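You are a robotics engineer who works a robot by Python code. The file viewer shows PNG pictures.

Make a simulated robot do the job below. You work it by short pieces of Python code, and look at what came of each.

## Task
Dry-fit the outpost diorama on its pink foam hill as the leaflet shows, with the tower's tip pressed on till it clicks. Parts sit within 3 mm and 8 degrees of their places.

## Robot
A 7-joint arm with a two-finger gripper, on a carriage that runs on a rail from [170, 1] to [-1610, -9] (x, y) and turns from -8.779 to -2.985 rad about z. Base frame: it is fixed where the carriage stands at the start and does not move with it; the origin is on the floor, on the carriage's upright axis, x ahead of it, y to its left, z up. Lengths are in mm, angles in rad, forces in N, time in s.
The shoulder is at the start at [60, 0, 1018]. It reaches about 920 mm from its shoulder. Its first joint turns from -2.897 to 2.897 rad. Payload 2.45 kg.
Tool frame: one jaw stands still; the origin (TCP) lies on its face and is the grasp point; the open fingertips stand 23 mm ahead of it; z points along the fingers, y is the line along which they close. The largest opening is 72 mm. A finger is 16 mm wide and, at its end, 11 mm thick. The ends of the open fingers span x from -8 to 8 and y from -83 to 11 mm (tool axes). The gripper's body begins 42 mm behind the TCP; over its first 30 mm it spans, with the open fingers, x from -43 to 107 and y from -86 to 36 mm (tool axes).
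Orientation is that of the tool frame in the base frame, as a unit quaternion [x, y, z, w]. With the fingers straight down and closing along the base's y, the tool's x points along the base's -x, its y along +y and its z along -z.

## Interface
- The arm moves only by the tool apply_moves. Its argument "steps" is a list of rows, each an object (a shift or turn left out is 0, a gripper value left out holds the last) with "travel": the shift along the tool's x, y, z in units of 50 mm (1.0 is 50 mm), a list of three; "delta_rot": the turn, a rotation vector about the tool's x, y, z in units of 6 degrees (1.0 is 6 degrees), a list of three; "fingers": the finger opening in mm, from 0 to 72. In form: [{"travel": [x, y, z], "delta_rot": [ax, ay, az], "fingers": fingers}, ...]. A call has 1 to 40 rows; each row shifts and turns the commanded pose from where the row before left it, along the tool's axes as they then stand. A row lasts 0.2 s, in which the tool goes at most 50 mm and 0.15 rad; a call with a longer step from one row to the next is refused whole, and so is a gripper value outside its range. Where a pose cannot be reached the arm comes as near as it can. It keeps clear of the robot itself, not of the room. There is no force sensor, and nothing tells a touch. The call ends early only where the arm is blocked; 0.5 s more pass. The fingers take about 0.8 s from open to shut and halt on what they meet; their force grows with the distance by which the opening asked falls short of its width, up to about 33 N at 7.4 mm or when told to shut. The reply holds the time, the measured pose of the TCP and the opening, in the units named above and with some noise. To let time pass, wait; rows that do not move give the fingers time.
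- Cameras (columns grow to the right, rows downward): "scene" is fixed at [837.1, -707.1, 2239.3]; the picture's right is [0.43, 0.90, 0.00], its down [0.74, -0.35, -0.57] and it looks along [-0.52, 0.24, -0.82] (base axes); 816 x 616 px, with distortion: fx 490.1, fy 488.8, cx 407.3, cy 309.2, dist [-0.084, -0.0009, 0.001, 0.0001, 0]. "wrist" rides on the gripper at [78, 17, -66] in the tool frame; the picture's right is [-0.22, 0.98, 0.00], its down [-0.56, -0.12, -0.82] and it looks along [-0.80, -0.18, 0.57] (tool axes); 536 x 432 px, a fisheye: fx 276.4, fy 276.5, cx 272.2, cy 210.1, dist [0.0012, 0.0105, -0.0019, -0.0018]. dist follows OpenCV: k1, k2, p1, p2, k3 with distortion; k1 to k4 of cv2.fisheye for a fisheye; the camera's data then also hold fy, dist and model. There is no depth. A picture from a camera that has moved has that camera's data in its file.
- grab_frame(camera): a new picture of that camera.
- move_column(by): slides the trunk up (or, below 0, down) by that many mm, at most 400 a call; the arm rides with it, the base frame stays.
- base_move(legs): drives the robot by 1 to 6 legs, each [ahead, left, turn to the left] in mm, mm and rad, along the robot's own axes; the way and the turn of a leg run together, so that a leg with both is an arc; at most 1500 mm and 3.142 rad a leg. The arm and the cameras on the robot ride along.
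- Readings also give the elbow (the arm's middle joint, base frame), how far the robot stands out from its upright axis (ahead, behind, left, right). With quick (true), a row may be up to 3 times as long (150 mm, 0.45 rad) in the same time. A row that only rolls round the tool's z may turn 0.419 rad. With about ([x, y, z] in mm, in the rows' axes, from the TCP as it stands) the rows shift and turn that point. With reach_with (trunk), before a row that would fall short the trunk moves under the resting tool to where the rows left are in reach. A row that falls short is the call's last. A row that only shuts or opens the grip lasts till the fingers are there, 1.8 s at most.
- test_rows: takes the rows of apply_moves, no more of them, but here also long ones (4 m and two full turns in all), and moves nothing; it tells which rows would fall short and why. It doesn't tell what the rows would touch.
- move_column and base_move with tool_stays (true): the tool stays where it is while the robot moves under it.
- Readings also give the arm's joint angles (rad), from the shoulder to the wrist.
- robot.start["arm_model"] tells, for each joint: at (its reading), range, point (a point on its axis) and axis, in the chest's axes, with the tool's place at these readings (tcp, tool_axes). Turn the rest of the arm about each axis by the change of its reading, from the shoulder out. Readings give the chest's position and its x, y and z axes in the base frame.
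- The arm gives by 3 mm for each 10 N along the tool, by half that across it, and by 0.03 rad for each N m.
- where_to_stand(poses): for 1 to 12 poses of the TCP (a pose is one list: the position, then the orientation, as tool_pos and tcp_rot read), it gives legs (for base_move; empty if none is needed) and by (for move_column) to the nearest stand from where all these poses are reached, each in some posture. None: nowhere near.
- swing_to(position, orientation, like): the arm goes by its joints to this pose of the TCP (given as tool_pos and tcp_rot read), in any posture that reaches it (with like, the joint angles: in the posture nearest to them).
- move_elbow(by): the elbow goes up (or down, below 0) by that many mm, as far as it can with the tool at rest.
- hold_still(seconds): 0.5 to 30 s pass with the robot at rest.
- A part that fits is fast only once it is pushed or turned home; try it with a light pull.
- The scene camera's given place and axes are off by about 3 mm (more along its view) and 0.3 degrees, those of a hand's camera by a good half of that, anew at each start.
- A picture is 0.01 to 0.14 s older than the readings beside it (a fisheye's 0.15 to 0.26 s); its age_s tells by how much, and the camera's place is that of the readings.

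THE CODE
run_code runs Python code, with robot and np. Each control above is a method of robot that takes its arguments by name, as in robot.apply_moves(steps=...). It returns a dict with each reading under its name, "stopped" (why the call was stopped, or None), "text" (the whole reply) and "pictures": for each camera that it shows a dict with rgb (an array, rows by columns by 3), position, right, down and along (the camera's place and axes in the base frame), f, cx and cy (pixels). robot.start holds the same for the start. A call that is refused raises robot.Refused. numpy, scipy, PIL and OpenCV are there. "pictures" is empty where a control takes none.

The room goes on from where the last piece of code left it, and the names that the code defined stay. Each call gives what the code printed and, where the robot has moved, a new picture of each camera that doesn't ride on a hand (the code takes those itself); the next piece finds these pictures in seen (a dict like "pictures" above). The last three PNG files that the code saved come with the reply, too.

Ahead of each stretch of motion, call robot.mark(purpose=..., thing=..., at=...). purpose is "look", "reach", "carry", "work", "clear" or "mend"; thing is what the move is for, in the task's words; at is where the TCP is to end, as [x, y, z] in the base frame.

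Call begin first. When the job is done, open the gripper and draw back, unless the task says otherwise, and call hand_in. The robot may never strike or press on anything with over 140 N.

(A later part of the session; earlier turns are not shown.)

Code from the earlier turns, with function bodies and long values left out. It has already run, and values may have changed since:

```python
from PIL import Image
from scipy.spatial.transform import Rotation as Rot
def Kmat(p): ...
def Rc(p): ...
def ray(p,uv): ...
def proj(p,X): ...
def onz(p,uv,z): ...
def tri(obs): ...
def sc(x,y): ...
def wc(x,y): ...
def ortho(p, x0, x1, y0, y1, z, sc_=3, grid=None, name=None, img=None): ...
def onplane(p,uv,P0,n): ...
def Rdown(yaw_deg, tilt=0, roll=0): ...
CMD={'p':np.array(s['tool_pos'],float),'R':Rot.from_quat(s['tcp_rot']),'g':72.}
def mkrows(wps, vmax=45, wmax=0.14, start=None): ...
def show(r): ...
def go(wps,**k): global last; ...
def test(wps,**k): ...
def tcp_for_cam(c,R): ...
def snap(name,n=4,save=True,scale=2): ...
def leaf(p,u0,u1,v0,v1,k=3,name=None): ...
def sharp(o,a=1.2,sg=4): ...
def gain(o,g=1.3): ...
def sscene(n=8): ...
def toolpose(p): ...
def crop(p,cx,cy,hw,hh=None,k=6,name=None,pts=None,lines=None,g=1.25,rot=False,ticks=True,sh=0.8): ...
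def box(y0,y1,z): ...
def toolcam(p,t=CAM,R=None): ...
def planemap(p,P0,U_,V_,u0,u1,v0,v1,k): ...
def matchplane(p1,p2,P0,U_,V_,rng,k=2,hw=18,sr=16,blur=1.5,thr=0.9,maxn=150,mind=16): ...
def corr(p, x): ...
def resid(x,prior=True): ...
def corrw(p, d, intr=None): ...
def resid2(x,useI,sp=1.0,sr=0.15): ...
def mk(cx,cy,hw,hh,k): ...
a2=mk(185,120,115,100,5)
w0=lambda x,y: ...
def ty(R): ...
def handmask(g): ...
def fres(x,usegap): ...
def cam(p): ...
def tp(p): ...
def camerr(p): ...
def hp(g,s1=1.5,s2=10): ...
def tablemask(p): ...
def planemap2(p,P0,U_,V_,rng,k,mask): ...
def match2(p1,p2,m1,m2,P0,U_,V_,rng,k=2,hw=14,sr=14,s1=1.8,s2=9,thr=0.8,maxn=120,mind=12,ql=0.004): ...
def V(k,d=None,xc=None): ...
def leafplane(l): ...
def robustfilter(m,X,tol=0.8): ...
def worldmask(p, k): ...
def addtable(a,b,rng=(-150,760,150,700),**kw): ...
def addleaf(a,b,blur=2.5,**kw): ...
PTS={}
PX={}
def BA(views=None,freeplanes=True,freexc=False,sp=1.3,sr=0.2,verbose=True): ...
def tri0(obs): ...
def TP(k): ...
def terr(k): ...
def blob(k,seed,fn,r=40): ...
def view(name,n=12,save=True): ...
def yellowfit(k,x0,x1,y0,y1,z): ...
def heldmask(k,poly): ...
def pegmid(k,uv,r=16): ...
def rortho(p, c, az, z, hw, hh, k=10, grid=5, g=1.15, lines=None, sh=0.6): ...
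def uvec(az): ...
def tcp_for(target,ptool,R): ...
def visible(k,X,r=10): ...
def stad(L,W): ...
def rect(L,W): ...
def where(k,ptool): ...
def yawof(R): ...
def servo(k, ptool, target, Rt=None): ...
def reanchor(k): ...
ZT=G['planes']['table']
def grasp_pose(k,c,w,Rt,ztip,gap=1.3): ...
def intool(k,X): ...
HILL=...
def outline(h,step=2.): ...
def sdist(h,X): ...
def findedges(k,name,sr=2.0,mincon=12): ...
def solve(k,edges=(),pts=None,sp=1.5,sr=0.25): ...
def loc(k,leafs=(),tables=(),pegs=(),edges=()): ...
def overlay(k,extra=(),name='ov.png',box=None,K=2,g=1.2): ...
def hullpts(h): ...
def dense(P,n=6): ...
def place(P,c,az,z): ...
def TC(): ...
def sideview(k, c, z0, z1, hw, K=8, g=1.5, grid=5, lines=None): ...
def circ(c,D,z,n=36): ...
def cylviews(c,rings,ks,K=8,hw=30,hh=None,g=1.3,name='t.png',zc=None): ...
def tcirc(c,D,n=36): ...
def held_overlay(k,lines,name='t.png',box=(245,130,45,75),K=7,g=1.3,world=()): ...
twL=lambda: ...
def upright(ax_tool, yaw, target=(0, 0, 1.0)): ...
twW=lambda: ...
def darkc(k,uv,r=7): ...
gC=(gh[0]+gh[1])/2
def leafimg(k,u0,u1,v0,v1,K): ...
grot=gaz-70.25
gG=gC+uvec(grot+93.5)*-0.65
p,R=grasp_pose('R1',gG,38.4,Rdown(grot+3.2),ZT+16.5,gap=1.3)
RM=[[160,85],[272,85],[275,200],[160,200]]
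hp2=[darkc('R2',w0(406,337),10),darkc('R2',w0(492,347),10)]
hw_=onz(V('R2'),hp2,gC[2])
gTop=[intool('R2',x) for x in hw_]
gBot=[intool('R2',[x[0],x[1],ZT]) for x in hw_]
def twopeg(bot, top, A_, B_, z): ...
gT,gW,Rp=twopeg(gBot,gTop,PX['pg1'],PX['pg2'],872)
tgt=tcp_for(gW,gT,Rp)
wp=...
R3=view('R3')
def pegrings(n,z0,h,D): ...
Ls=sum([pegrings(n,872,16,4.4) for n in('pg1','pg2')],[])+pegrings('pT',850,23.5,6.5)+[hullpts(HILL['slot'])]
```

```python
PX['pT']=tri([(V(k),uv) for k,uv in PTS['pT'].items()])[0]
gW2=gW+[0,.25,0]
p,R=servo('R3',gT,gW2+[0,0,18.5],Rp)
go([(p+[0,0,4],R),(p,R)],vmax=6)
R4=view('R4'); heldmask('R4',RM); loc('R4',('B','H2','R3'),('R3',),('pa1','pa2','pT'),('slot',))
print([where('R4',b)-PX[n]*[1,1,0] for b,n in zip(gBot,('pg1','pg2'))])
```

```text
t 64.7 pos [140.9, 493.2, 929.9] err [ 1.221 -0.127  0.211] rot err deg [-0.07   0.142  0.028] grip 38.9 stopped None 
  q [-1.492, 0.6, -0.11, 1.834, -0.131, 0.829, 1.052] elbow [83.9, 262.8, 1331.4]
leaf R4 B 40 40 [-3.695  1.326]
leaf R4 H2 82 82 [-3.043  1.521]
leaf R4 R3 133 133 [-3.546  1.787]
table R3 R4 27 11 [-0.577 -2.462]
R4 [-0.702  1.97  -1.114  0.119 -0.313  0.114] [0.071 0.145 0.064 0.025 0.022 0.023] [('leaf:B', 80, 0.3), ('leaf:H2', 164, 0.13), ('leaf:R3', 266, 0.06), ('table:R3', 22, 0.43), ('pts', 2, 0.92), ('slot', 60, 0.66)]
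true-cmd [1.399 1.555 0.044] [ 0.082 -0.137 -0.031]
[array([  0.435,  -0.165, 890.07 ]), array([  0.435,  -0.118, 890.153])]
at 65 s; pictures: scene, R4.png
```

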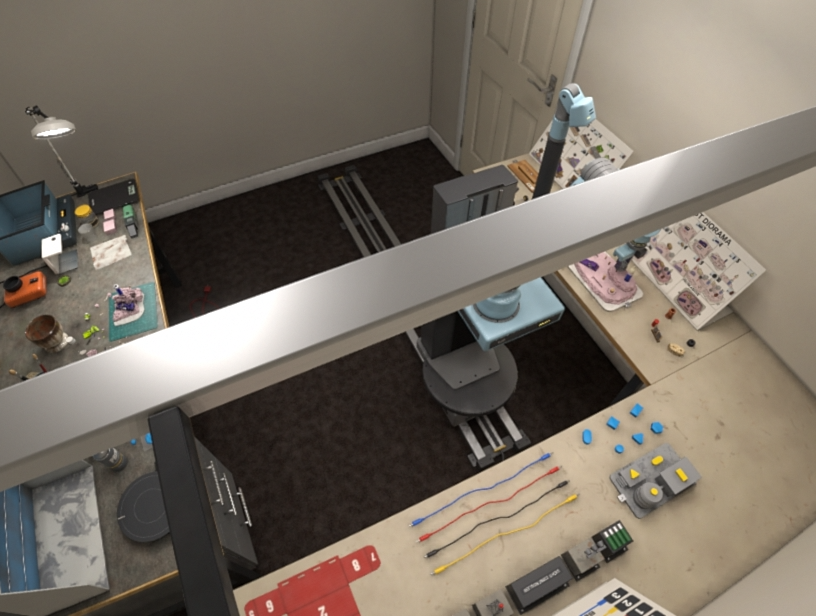

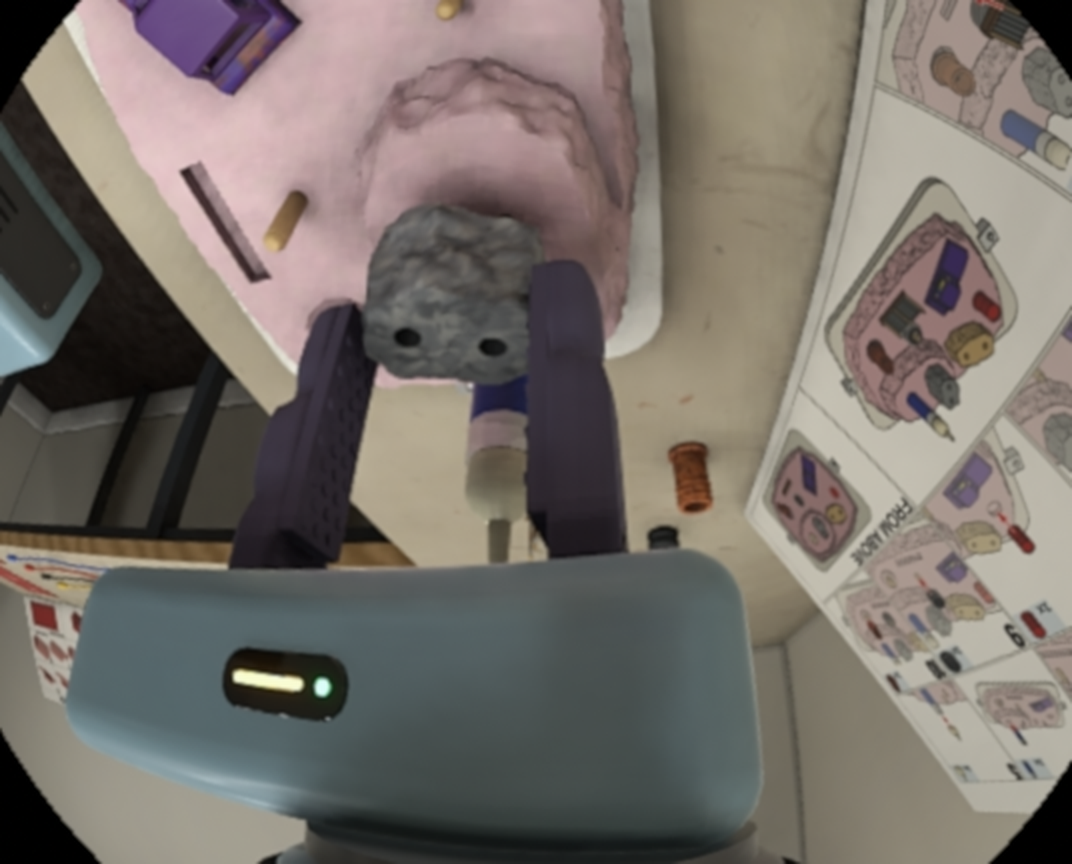

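```python
p,R=servo('R4',gT,gW2+[0,0,10],Rp)
go([(p+[0,0,6],None),(p,None)],vmax=3)
R5=view('R5'); heldmask('R5',RM); loc('R5',('B','R4'),('R4',),('pa1','pa2','pT'),('slot',))
print([where('R5',b)-PX[n]*[1,1,0] for b,n in zip(gBot,('pg1','pg2'))], darkc('R5',hp2[0],10),darkc('R5',hp2[1],10))
```

```text
t 65.6 pos [139.9, 493.7, 923.4] err [ 0.364 -0.115  1.852] rot err deg [-0.07   0.142  0.028] grip 38.9 stopped None 
  q [-1.491, 0.614, -0.108, 1.84, -0.122, 0.806, 1.058] elbow [84.3, 261.8, 1327.5]
leaf R5 B 46 46 [-1.47  1.23]
leaf R5 R4 130 130 [-1.446  1.265]
table R4 R5 34 19 [ 0.029 -1.06 ]
R5 [-1.269  1.239  0.411  0.041 -0.092 -0.079] [0.069 0.142 0.074 0.023 0.021 0.023] [('leaf:B', 92, 0.25), ('leaf:R4', 260, 0.07), ('table:R4', 38, 0.34), ('pts', 2, 0.76), ('slot', 60, 0.66)]
true-cmd [1.676 1.47  1.369] [ 0.051  0.119 -0.057]
[array([  0.379,   0.218, 883.272]), array([  0.387,   0.262, 883.319])] [202.993 168.436] [245.946 173.285]
at 66 s; pictures: scene, R5.png
```

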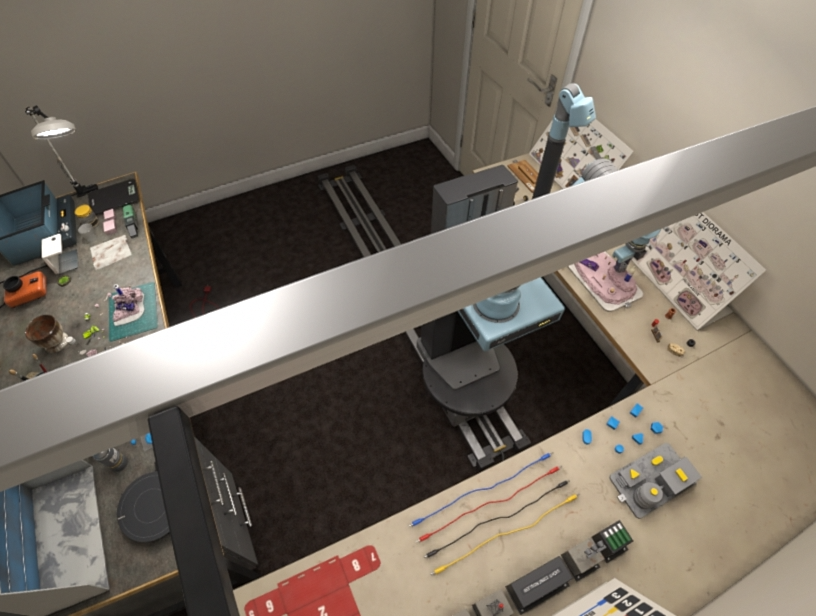

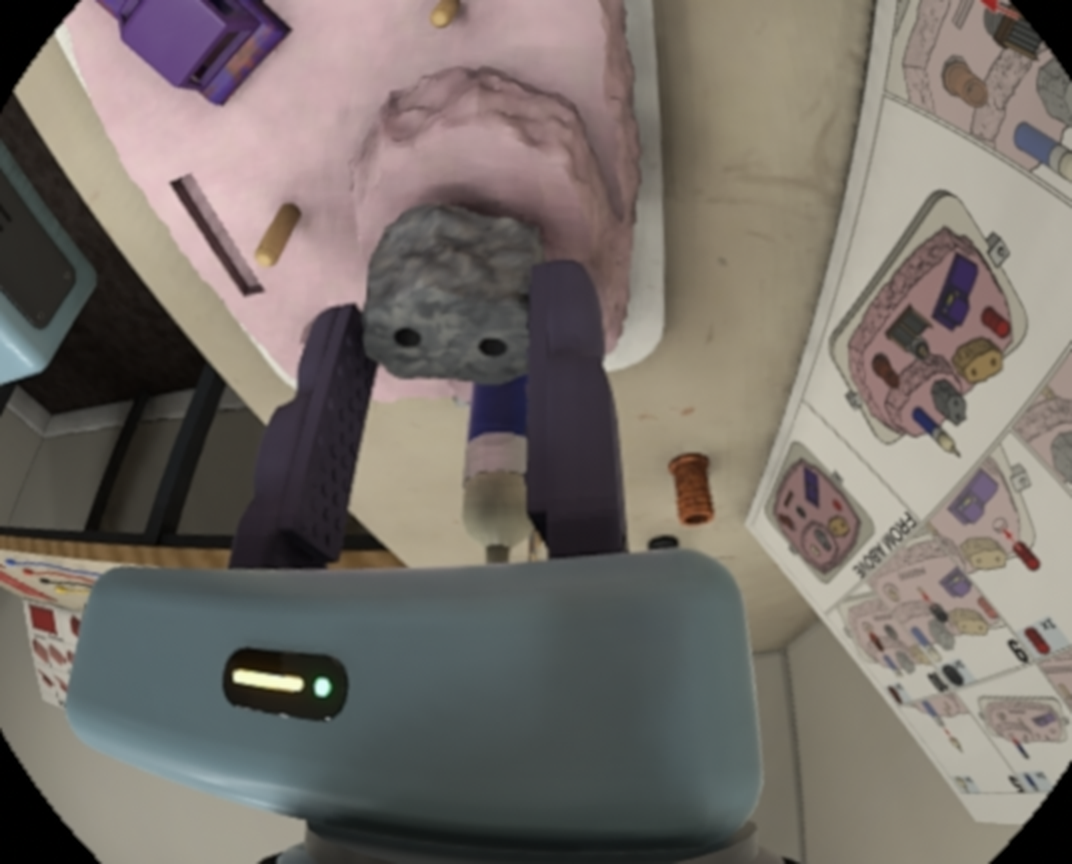

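```python
p,R=servo('R5',gT,gW2+[0,0,-0.9],Rp)
go([(p,None)],vmax=4.2)
R6=view('R6',save=False); heldmask('R6',RM); loc('R6',('B','R5'),('R5',),('pa1','pa2','pT'),('slot',))
print([where('R6',b)-PX[n]*[1,1,0] for b,n in zip(gBot,('pg1','pg2'))], darkc('R6',hp2[0],10),darkc('R6',hp2[1],10))
o1={'A':a2(326,657),'T1':w0(103,93),'P2':w0(109,62),'P3':w0(78,132)}
o2={'A':a2(269,708),'T1':w0(68,135),'P1':w0(156,85),'P2':w0(52,172),'P3':w0(60,170),'L1':w0(500,424)}
th_=[]
for o in(o1,o2):
    X,e=tri([(V(k),darkc(k,uv,11 if k in('P1','P2') else 5)) for k,uv in o.items()]); print(X,np.abs(e).max()); th_.append(X)
aC=(th_[0]+th_[1])/2; aaz=np.degrees(np.arctan2(*(th_[1]-th_[0])[[1,0]])); paz=np.degrees(np.arctan2(*(PX['pa2']-PX['pa1'])[[1,0]]))
print(aC,aaz,np.linalg.norm(th_[1]-th_[0]),'pegs',np.linalg.norm(PX['pa2']-PX['pa1']),paz)
Image.fromarray(np.vstack([np.hstack([rortho(V(k),aC,aaz-paz,z,34,26,7,g=1.2) for k in('A','T1','P2')]) for z in(aC[2],ZT)])).save('t.png')
```

```text
t 66.5 pos [140.3, 495.3, 911.2] err [1.042 1.401 1.878] rot err deg [-0.185  0.139  0.027] grip 38.9 stopped None 
  q [-1.489, 0.634, -0.105, 1.845, -0.112, 0.78, 1.065] elbow [88.3, 271.3, 1323.4]
leaf R6 B 42 42 [-0.02  2.12]
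leaf R6 R5 137 137 [-0.042  2.269]
table R5 R6 19 17 [-2.451 -2.166]
R6 [ 0.786  1.781  0.402  0.149 -0.186 -0.033] [0.072 0.146 0.073 0.026 0.025 0.024] [('leaf:B', 84, 0.21), ('leaf:R5', 274, 0.06), ('table:R5', 34, 0.84), ('pts', 2, 0.77), ('slot', 57, 0.35)]
true-cmd [1.8   1.279 2.478] [ 0.033  0.123 -0.077]
[array([  0.213,   0.099, 872.164]), array([  0.226,   0.141, 872.204])] [202.958 168.438] [245.924 173.308]
[474.684 462.134 839.805] 0.3
[498.191 476.065 840.169] 0.28
[486.437 469.1   839.987] 30.65171718185132 27.32729123923535 pegs 27.952234644271545 -12.05941866990037
at 67 s; pictures: scene, t.png
```

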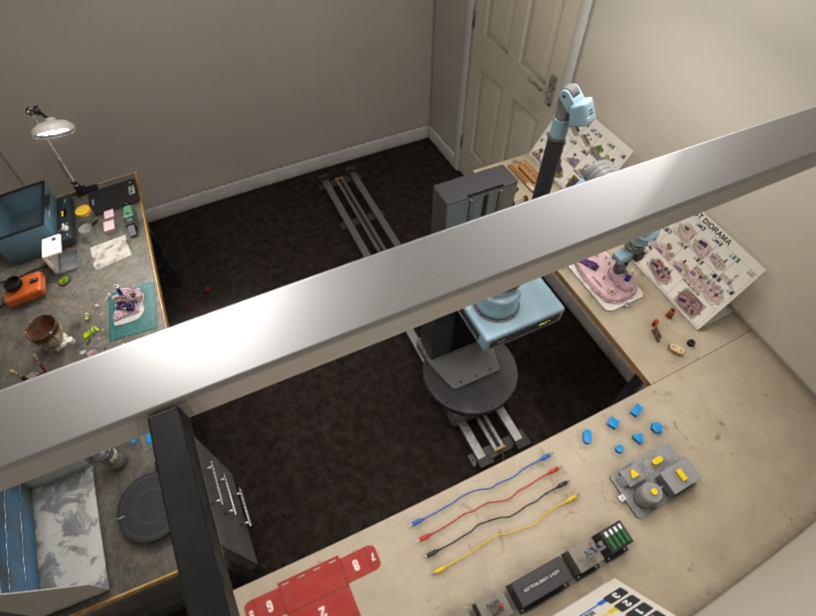

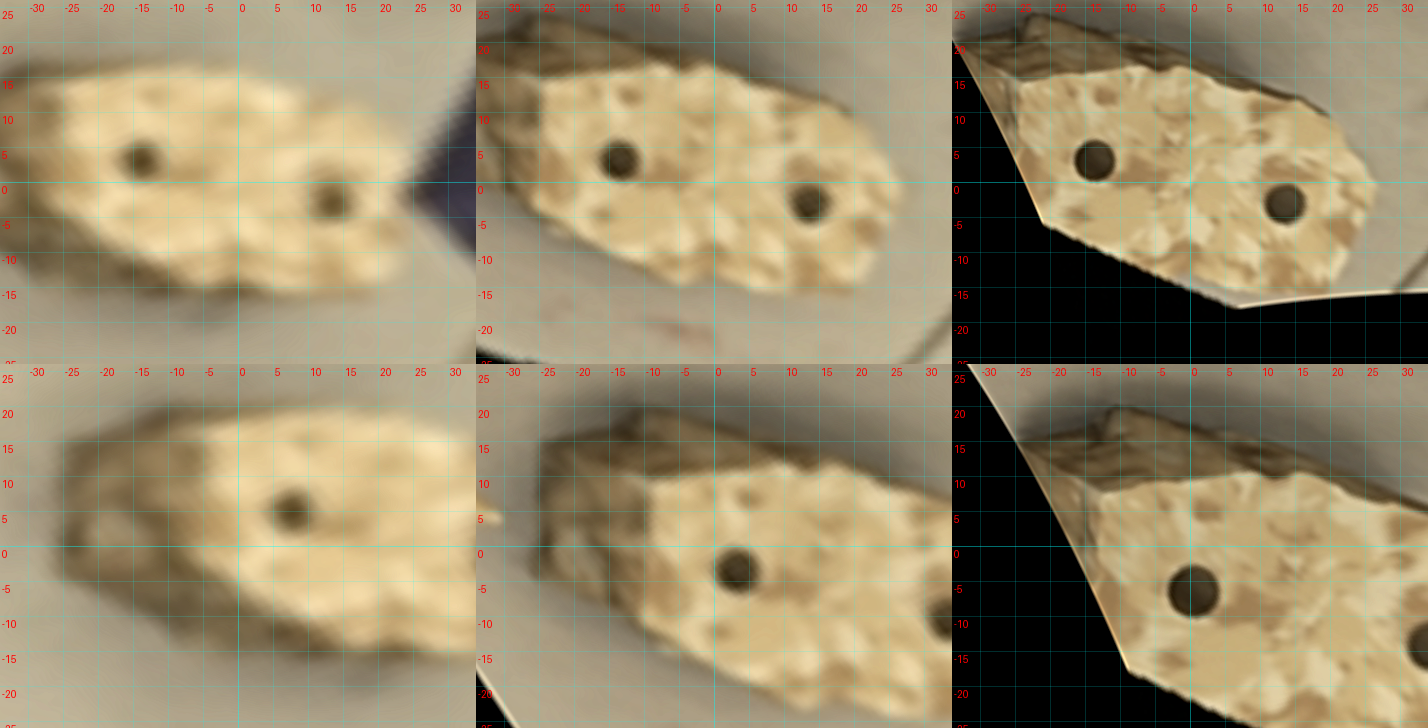

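```python
reanchor('R6'); p0=CMD['p'].copy(); yv=ty(CMD['R'])
robot.mark(purpose='clear',thing='grey rock',at=(p0+[0,0,75]).tolist())
go([(None,None,46),(p0+yv*2.5+[0,0,8],None),(p0+yv*3+[2,0,78],None,None,25)])
R7=view('R7',save=False); loc('R7',('B','R3'),('R3',),('pT',),('slot',)); reanchor('R7')
for i,n in enumerate(('pg1','pg2')):
    uv=proj(V('R7'),np.r_[PX[n][:2],899.1])[0]; print(n,onz(V('R7'),darkc('R7',uv,9),899.1)-PX[n]*[1,1,0])
Rg=Rdown(aaz-paz-17); pre=aC*[1,1,0]+ty(Rg)*19.5+[0,0,888]
robot.mark(purpose='reach',thing='tan rock',at=(pre*[1,1,0]+[0,0,853]).tolist())
go([((240,494,990),Rdown(10),42),(pre+[-25,2,35],Rg,42),(pre+[-4,0,10],Rg,42,35),(pre,Rg,42,15)])
N1=view('N1'); loc('N1',('C','R1'),('L1','L2','P1','P2'),(),())
Image.fromarray(np.hstack([rortho(V('N1'),aC,aaz-paz-17,z,34,26,10,g=1.3) for z in(aC[2],ZT)])).save('t.png')
```

```text
t 68.2 pos [141.4, 497.6, 988.0] err [-1.46  -0.572 -1.799] rot err deg [-0.218  0.015  0.104] grip 45.7 stopped None 
  q [-1.499, 0.518, -0.119, 1.765, -0.199, 1.011, 1.014] elbow [82.1, 235.0, 1352.6]
leaf R7 B 60 60 [-1.404 -0.12 ]
leaf R7 R3 131 131 [-1.767  0.112]
table R3 R7 18 15 [ 0.4   -1.885]
R7 [ 0.88   0.966 -1.505  0.138  0.013  0.047] [0.096 0.19  0.085 0.031 0.025 0.024] [('leaf:B', 120, 0.21), ('leaf:R3', 262, 0.06), ('table:R3', 30, 0.51), ('pts', 2, 0.78), ('slot', 60, 0.66)]
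true-cmd [-1.241  0.317 -2.05 ] [0.006 0.036 0.015]
pg1 [[  0.144  -0.19  899.1  ]]
pg2 [[ -0.165  -0.078 899.1  ]]
t 70.7 pos [478.6, 485.0, 887.8] err [ 0.622 -1.669 -0.2  ] rot err deg [-0.163  0.198 -0.057] grip 41.4 stopped None 
  q [-0.864, 0.955, -0.01, 1.22, -0.3, 1.138, 0.096] elbow [288.0, 267.7, 1220.8]
leaf N1 C 2 0 
leaf N1 R1 2 0 
table L1 N1 54 45 [-0.352 -0.621]
table L2 N1 54 44 [-0.329 -0.781]
table P1 N1 13 11 [ 0.4   -0.866]
table P2 N1 38 20 [ 0.994 -0.777]
N1 [-0.01   1.013  0.497 -0.111  0.113  0.088] [0.085 0.118 0.127 0.019 0.037 0.019] [('table:L1', 90, 0.45), ('table:L2', 88, 0.31), ('table:P1', 22, 0.54), ('table:P2', 40, 0.79)]
true-cmd [ 0.777 -0.497  0.304] [-0.207  0.172 -0.018]
at 71 s; pictures: scene, N1.png, t.png
```

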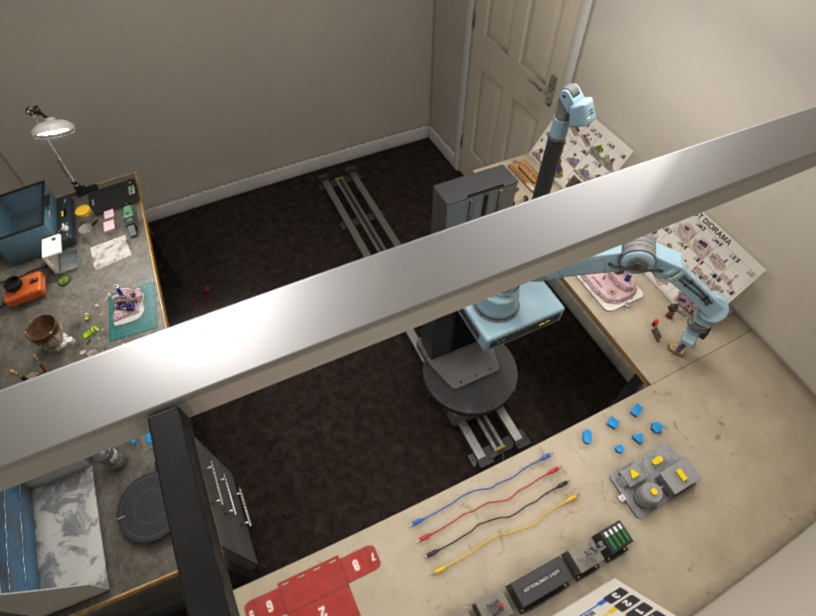

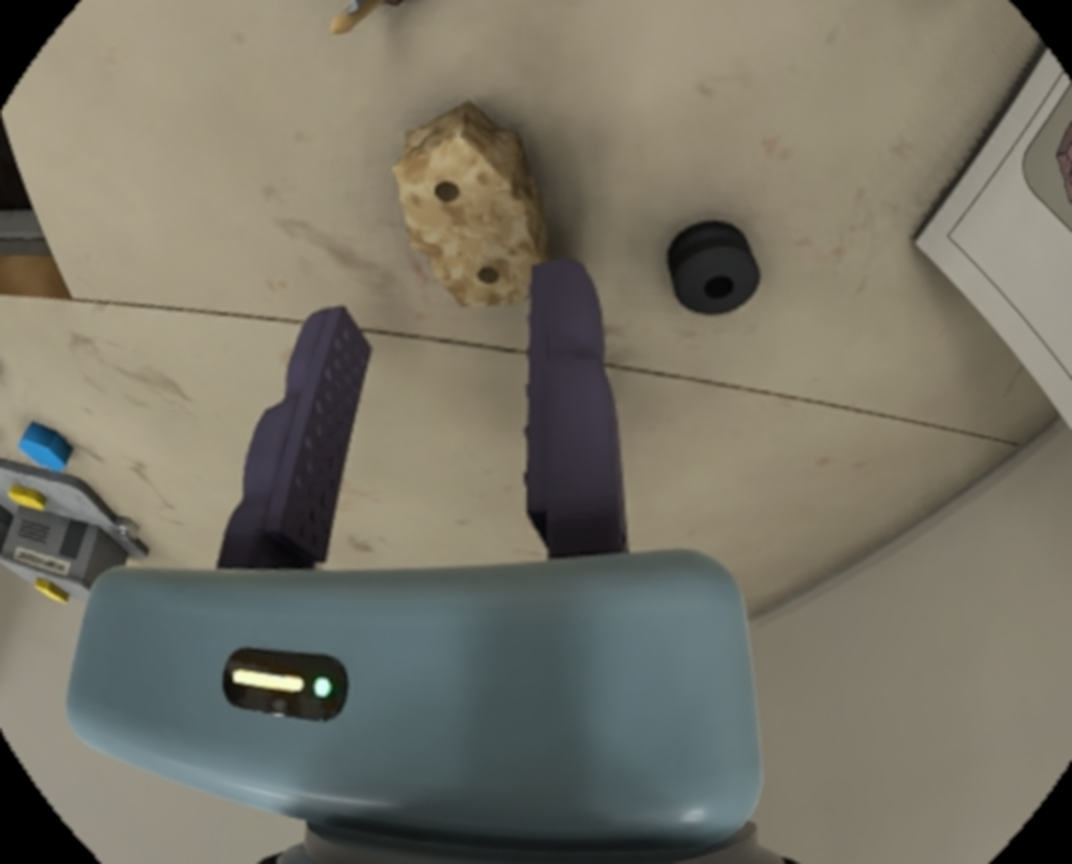

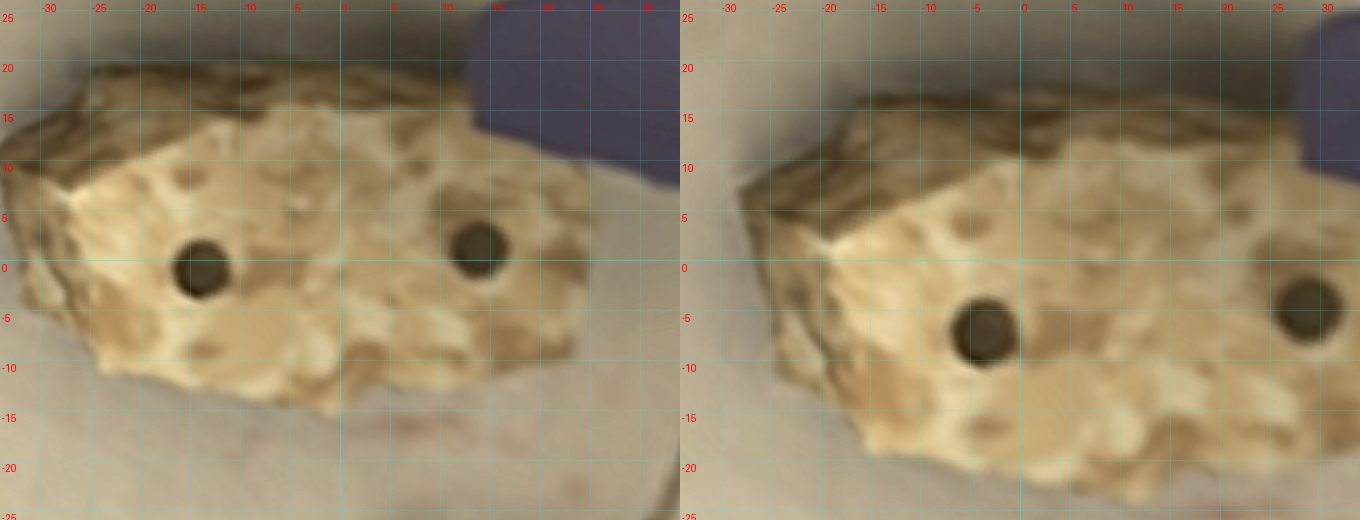

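```python
ay=aaz-paz-17
p,R=grasp_pose('N1',aC+uvec(ay+90)*0.3+uvec(ay)*-0.5,32.2,Rdown(ay),ZT+8,gap=1.2)
go([(p+[0,0,17],R,None,18),(p,R,None,10),(None,None,28)])
N2=view('N2'); NM=[[170,70],[272,70],[275,220],[170,220]]; heldmask('N2',NM); loc('N2',(),('N1','L2'),(),())
Image.fromarray(np.hstack([rortho(V('N2'),aC,ay,z,34,26,10,g=1.4) for z in(aC[2],ZT)])).save('t.png')
```

```text
t 72.8 pos [478.3, 484.5, 851.8] err [ 1.094 -1.503 -1.137] rot err deg [-0.069  0.086 -0.186] grip 30.6 stopped None 
  q [-0.862, 0.998, -0.003, 1.248, -0.272, 1.042, 0.129] elbow [295.0, 275.1, 1204.2]
table N1 N2 70 62 [ 1.868 -2.153]
table L2 N2 35 32 [ 1.997 -2.777]
N2 [-0.504  1.525 -0.653  0.007  0.036  0.025] [0.078 0.112 0.099 0.029 0.04  0.019] [('table:N1', 124, 0.37), ('table:L2', 64, 0.34)]
true-cmd [ 0.771 -0.432 -0.305] [ 0.048  0.096 -0.141]
at 73 s; pictures: scene, N2.png, t.png
```

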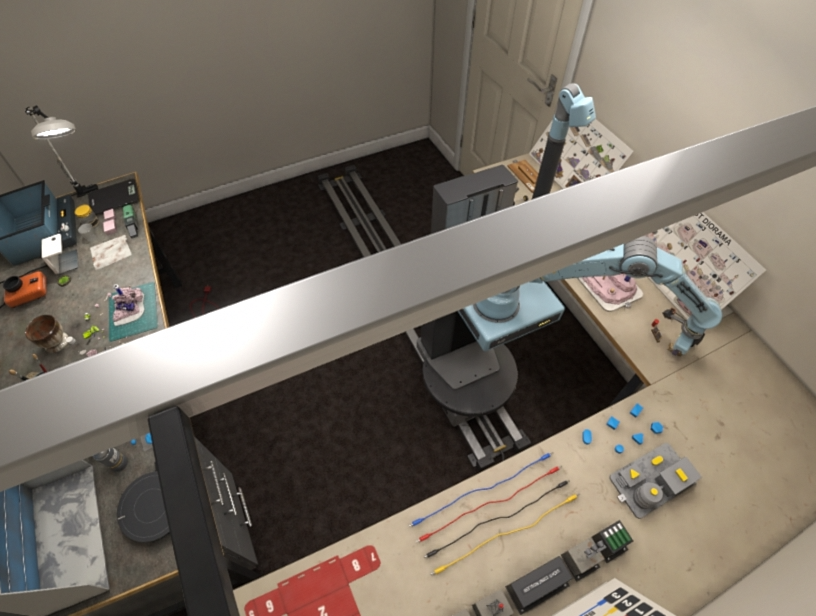

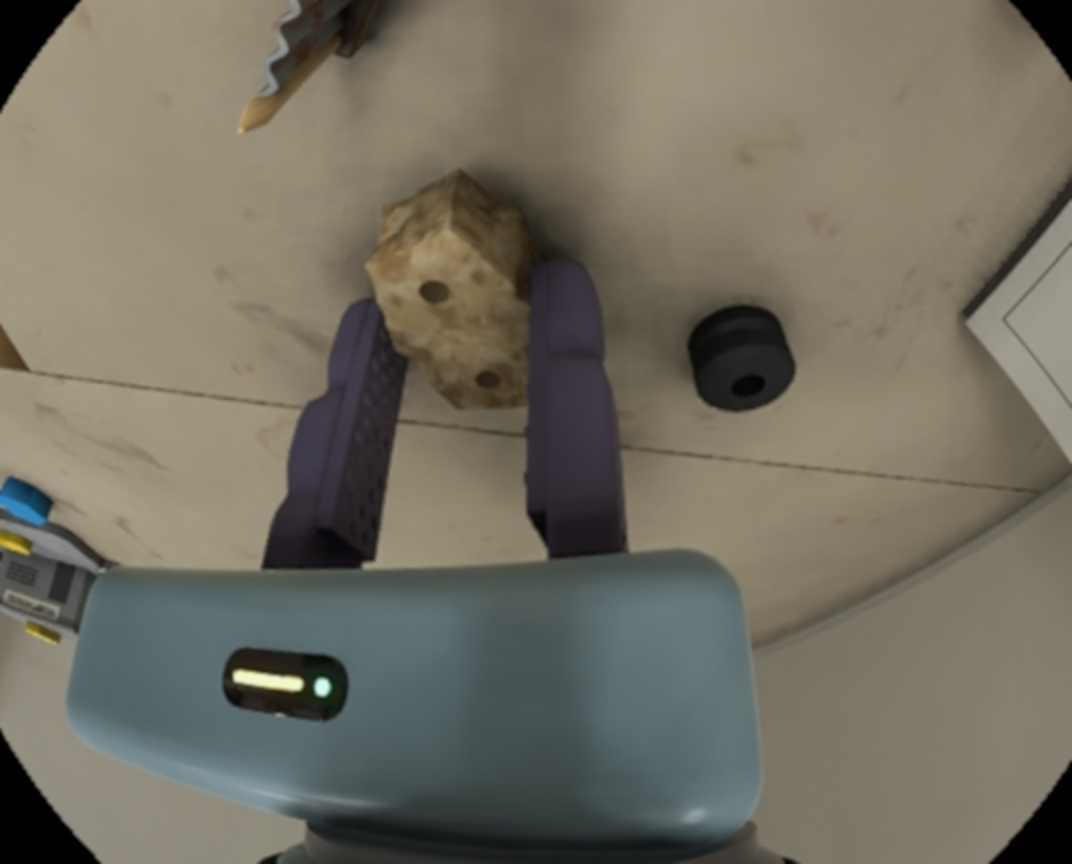

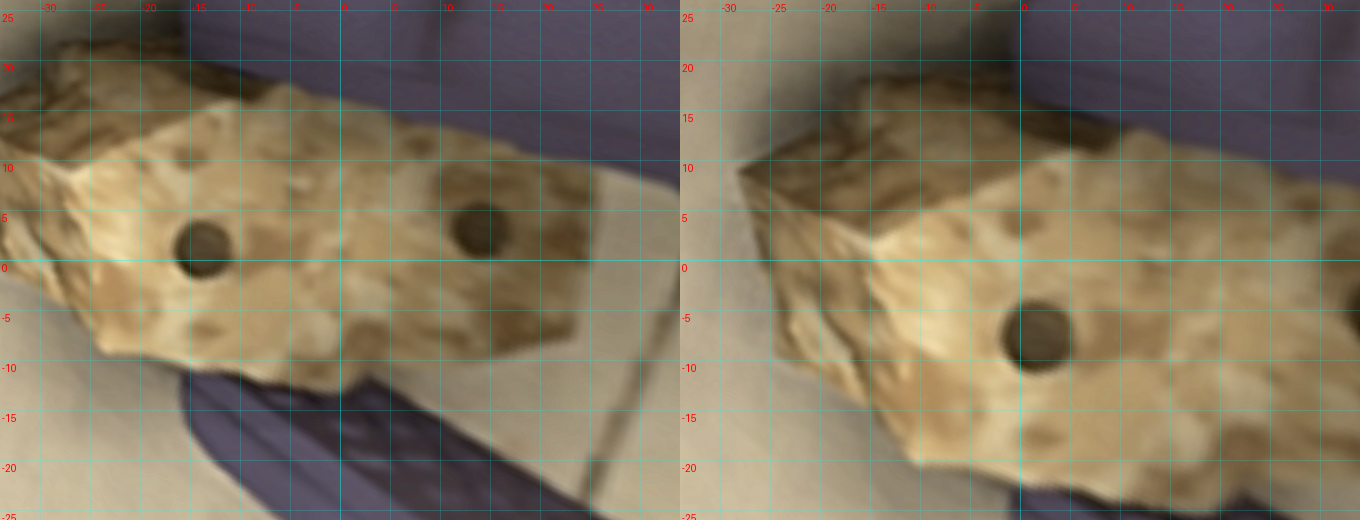

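```python
hp3=[darkc('N2',w0(434,291),11),darkc('N2',w0(488,379),9)]; hw_=onz(V('N2'),hp3,aC[2]); print(hp3,np.linalg.norm(hw_[1]-hw_[0]))
aTop=[intool('N2',x) for x in hw_]; aBot=[intool('N2',[x[0],x[1],ZT]) for x in hw_]
for n in('pa1','pa2'): PX[n]=tri([(V(k),uv) for k,uv in PTS[n].items()])[0]
aT,aW,Rp=twopeg(aBot,aTop,PX['pa2'],PX['pa1'],850); print(yawof(Rp)); tgt=tcp_for(aW,aT,Rp); print(tgt)
reanchor('N2')
wp=[(CMD['p']+[-2,-1,40],None,None,20),((440,470,940),Rdown(35),None,40),((300,425,955),Rdown(78)),((170,412,955),Rdown(122)),((85,445,945),Rdown(158)),(tgt+[0,-2,42],Rp,None,30),(tgt+[0,0,30],Rp,None,12)]
test(wp)
robot.mark(purpose='carry',thing='tan rock',at=tgt.tolist())
go(wp)
N3=view('N3'); heldmask('N3',NM); loc('N3',('B','T7'),('T7','K3','P9'),('pT',),('bh','slot'))
print([where('N3',b)-PX[n]*[1,1,0] for b,n in zip(aBot,('pa2','pa1'))], darkc('N3',hp3[0],11),darkc('N3',hp3[1],9))
```

```text
[array([216.769, 145.781]), array([243.745, 189.545])] 27.92365986121364
163.53696963839565
[ 71.624 468.258 881.691]
26 every row is in reach
t 78.4 pos [70.5, 467.1, 912.3] err [-1.124 -1.158  0.609] rot err deg [-0.089 -0.194 -0.089] grip 30.6 stopped None 
  q [-1.148, 0.637, 0.543, 1.965, -0.716, 0.789, -1.047] elbow [150.9, 253.8, 1325.3]
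leaf N3 B 3 0 
leaf N3 T7 22 22 [ 1.778 -0.418]
table T7 N3 20 17 [-2.689  0.707]
table K3 N3 8 8 [-3.731 -1.003]
table P9 N3 18 15 [-2.92   0.782]
N3 [ 2.087 -1.041 -1.282  0.303  0.059  0.047] [0.116 0.202 0.118 0.04  0.03  0.031] [('leaf:T7', 44, 0.44), ('table:T7', 34, 0.53), ('table:K3', 16, 1.06), ('table:P9', 30, 0.46), ('bh', 15, 0.64)]
true-cmd [ 0.882 -2.533  0.624] [ 0.261 -0.134 -0.016]
[array([  0.89 ,  -2.379, 880.725]), array([  1.032,  -2.401, 880.688])] [217.919 147.597] [243.923 188.671]
at 78 s; pictures: scene, N3.png
```

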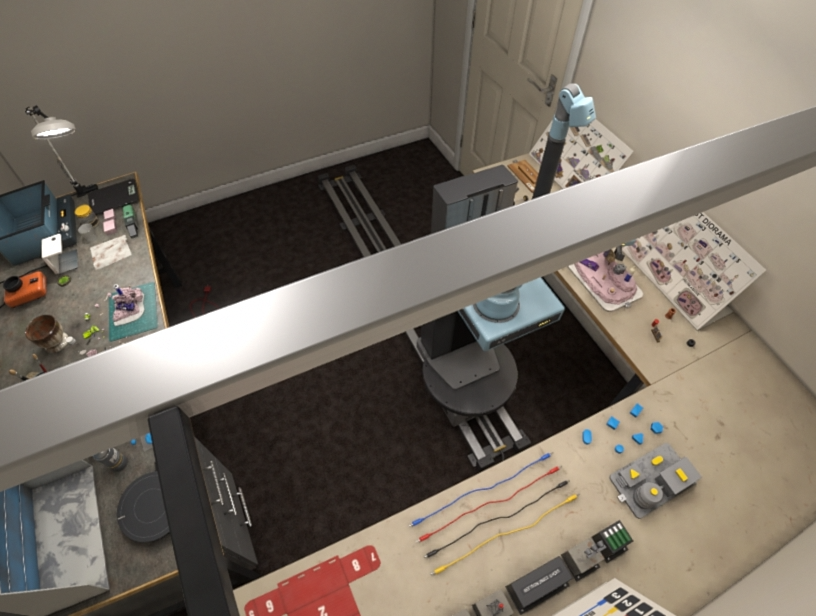

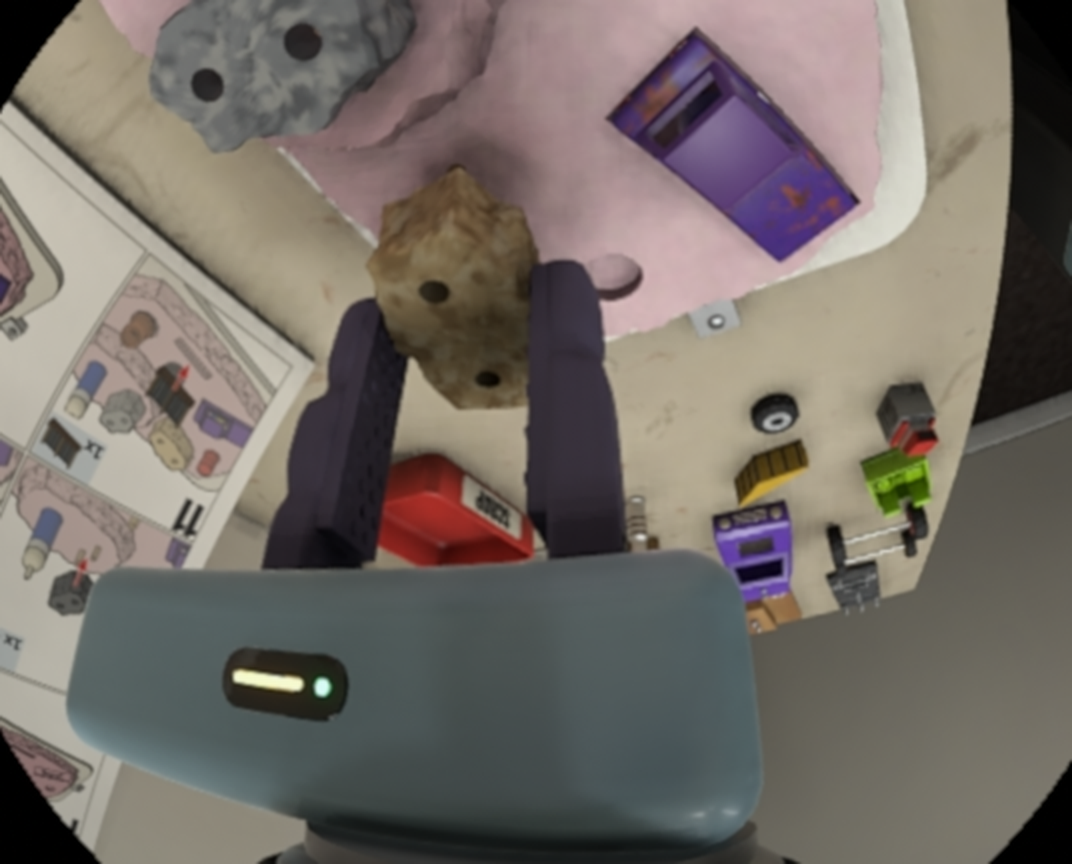

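```python
PX['gh1']=np.r_[PX['pg1'][:2]+[.144,-.19],899.1]; PX['gh2']=np.r_[PX['pg2'][:2]+[-.165,-.078],899.1]
def addholes(k,names=('gh1','gh2'),r=14):
    for n in names:
        uv=visible(k,PX[n],8)
        if uv is not None:
            o=darkc(k,uv,r); print(n,o-uv)
            if np.linalg.norm(o-uv)<3: PTS.setdefault(n,{})[k]=o
addholes('N3'); loc('N3',(),(),(),('bh','rect'))
print([where('N3',b)-PX[n]*[1,1,0] for b,n in zip(aBot,('pa2','pa1'))])
Ls=[proj(V('N3'),L) for L in [hullpts(HILL['rect']),hullpts(HILL['bh']),circ(PX['gh1'],5.8,899.1),circ(PX['gh2'],5.8,899.1),circ(PX['pa2'],4.4,850),circ(PX['pa1'],4.4,850)]]+[proj(TC(),tcirc(x,5.8)) for x in aTop]
crop(N3,260,105,175,105,4,'t.png',lines=Ls,g=1.4);
```

```text
gh1 [ 2.046 -2.219]
gh2 [ 1.796 -1.731]
N3 [ 2.373 -0.831 -1.5    0.314  0.123  0.11 ] [0.073 0.107 0.091 0.027 0.025 0.018] [('leaf:T7', 44, 0.43), ('table:T7', 34, 0.57), ('table:K3', 16, 1.2), ('table:P9', 30, 0.48), ('pts', 2, 4.64), ('bh', 15, 0.97), ('rect', 112, 0.64)]
true-cmd [ 1.052 -2.386  0.49 ] [ 0.271 -0.069  0.047]
[array([  1.009,  -2.206, 880.574]), array([  1.145,  -2.259, 880.568])]
at 78 s; pictures: t.png
```

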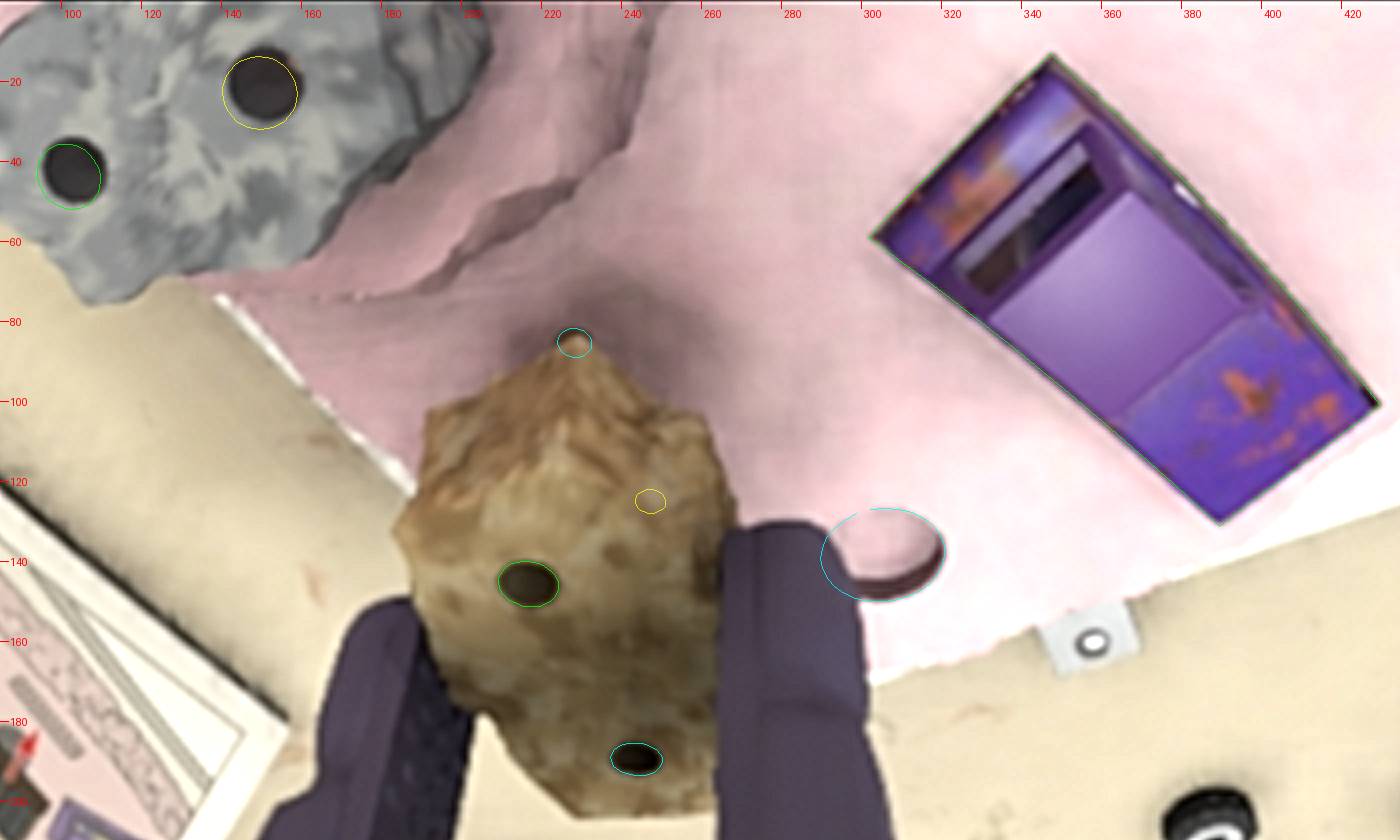

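```python
PTS['gh1']['N3']=darkc('N3',w0(303,42),14); PTS['gh2']['N3']=darkc('N3',w0(207,85),14)
for n in('gh1','gh2'): PX[n]=onz(V('N3'),PTS[n]['N3'],899.1)[0]; print(PX[n])
loc('N3',(),(),(),('bh','rect'))
p,R=servo('N3',aT,aW+[0,0,18.5],Rp)
go([(p+[0,0,5],R),(p,R)],vmax=8)
N4=view('N4'); heldmask('N4',NM); loc('N4',('T7','N3'),('N3',),(),('bh','rect')); addholes('N4'); loc('N4',(),(),(),('bh','rect'))
print([where('N4',b)-PX[n]*[1,1,0] for b,n in zip(aBot,('pa2','pa1'))])
```

```text
Traceback (most recent call last):
  File "code76", line 2, in <module>
    PTS['gh1']['N3']=darkc('N3',w0(303,42),14); PTS['gh2']['N3']=darkc('N3',w0(207,85),14)
    ~~~^^^^^^^
KeyError: 'gh1'
at 78 s; pictures: none, as the robot has not moved
```

```python
for n,uv in(('gh1',w0(303,42)),('gh2',w0(207,85))):
    PTS[n]={'N3':darkc('N3',uv,14)}; PX[n]=onz(V('N3'),PTS[n]['N3'],899.1)[0]; print(PX[n])
loc('N3',(),(),(),('bh','rect'))
p,R=servo('N3',aT,aW+[0,0,18.5],Rp)
go([(p+[0,0,5],R),(p,R)],vmax=8)
N4=view('N4'); heldmask('N4',NM); loc('N4',('T7','N3'),('N3',),(),('bh','rect')); addholes('N4'); loc('N4',(),(),(),('bh','rect'))
print([where('N4',b)-PX[n]*[1,1,0] for b,n in zip(aBot,('pa2','pa1'))])
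```

```text
[140.6   466.055 899.1  ]
[146.173 483.056 899.1  ]
N3 [ 2.372 -0.882 -1.546  0.327  0.131  0.104] [0.066 0.075 0.073 0.02  0.023 0.015] [('leaf:T7', 44, 0.42), ('table:T7', 34, 0.62), ('table:K3', 16, 1.18), ('table:P9', 30, 0.5), ('pts', 4, 0.31), ('bh', 15, 0.97), ('rect', 112, 0.64)]
true-cmd [ 1.046 -2.414  0.462] [ 0.284 -0.061  0.041]
t 79.2 pos [69.9, 469.8, 899.8] err [-0.677 -0.872  0.072] rot err deg [-0.226  0.037 -0.047] grip 30.6 stopped None 
  q [-1.161, 0.667, 0.531, 1.957, -0.724, 0.777, -1.033] elbow [153.4, 263.7, 1316.0]
leaf N4 T7 20 20 [1.973 1.155]
leaf N4 N3 24 24 [1.984 1.115]
table N3 N4 37 26 [-0.922  1.532]
N4 [ 3.068 -2.545  0.571  0.425  0.21   0.052] [0.073 0.098 0.089 0.025 0.03  0.017] [('leaf:T7', 40, 0.37), ('leaf:N3', 48, 0.24), ('table:N3', 52, 0.45), ('bh', 16, 0.66), ('rect', 112, 0.66)]
true-cmd [ 0.194 -1.997  0.38 ] [0.236 0.173 0.017]
gh1 [ 1.116 -0.724]
gh2 [ 0.891 -0.681]
N4 [ 3.086 -2.321  0.736  0.371  0.179  0.08 ] [0.066 0.066 0.067 0.018 0.026 0.014] [('leaf:T7', 40, 0.41), ('leaf:N3', 48, 0.16), ('table:N3', 52, 0.47), ('pts', 4, 0.81), ('bh', 16, 0.5), ('rect', 112, 0.67)]
true-cmd [ 0.23  -1.868  0.471] [0.181 0.142 0.044]
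[array([ -1.   ,   0.505, 868.423]), array([ -0.86 ,   0.474, 868.509])]
at 79 s; pictures: scene, N4.png
```

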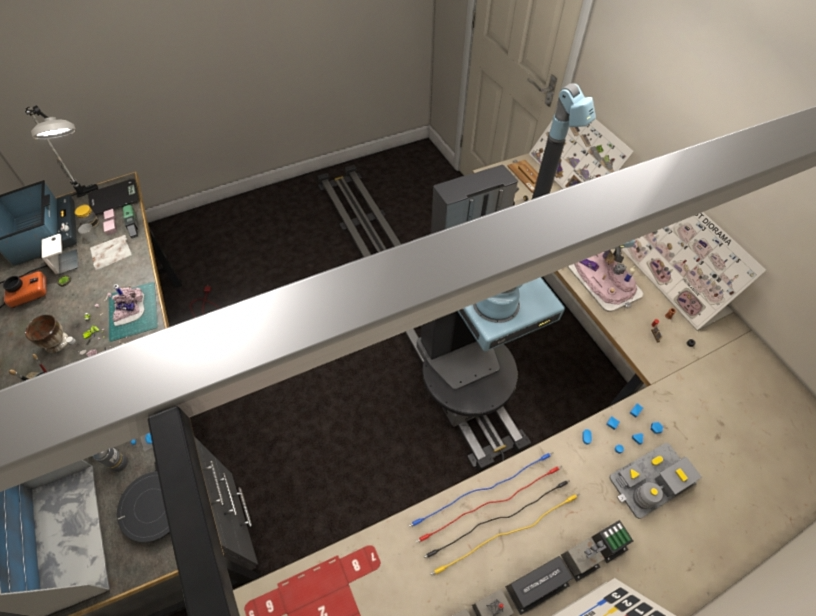

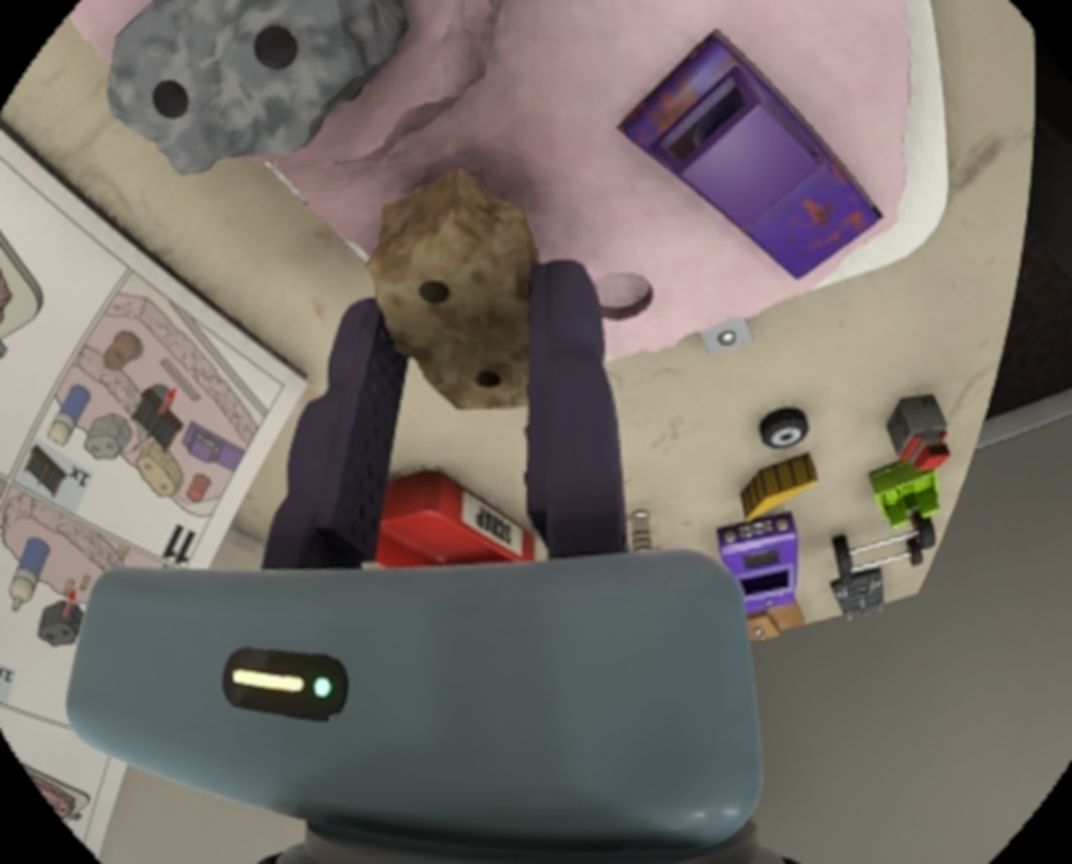

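```python
Ls=[proj(V('N3'),circ(PX['pa2'],4.6,850))]
a=np.array(crop(N3,229,86,14,12,24,lines=Ls,g=1.8,sh=.4)); b=np.array(crop(N3,229,86,14,12,24,g=1.8,sh=.4))
c=np.array(crop(N4,310,148,28,24,12,lines=[proj(V('N4'),hullpts(HILL['bh']))],g=1.2)); d=np.array(crop(N2,229,86,14,12,24,g=1.8,sh=.4))
Image.fromarray(np.vstack([np.hstack([a,b]),np.hstack([c,d])])).save('t.png')
```

```text
at 79 s; pictures: t.png
```

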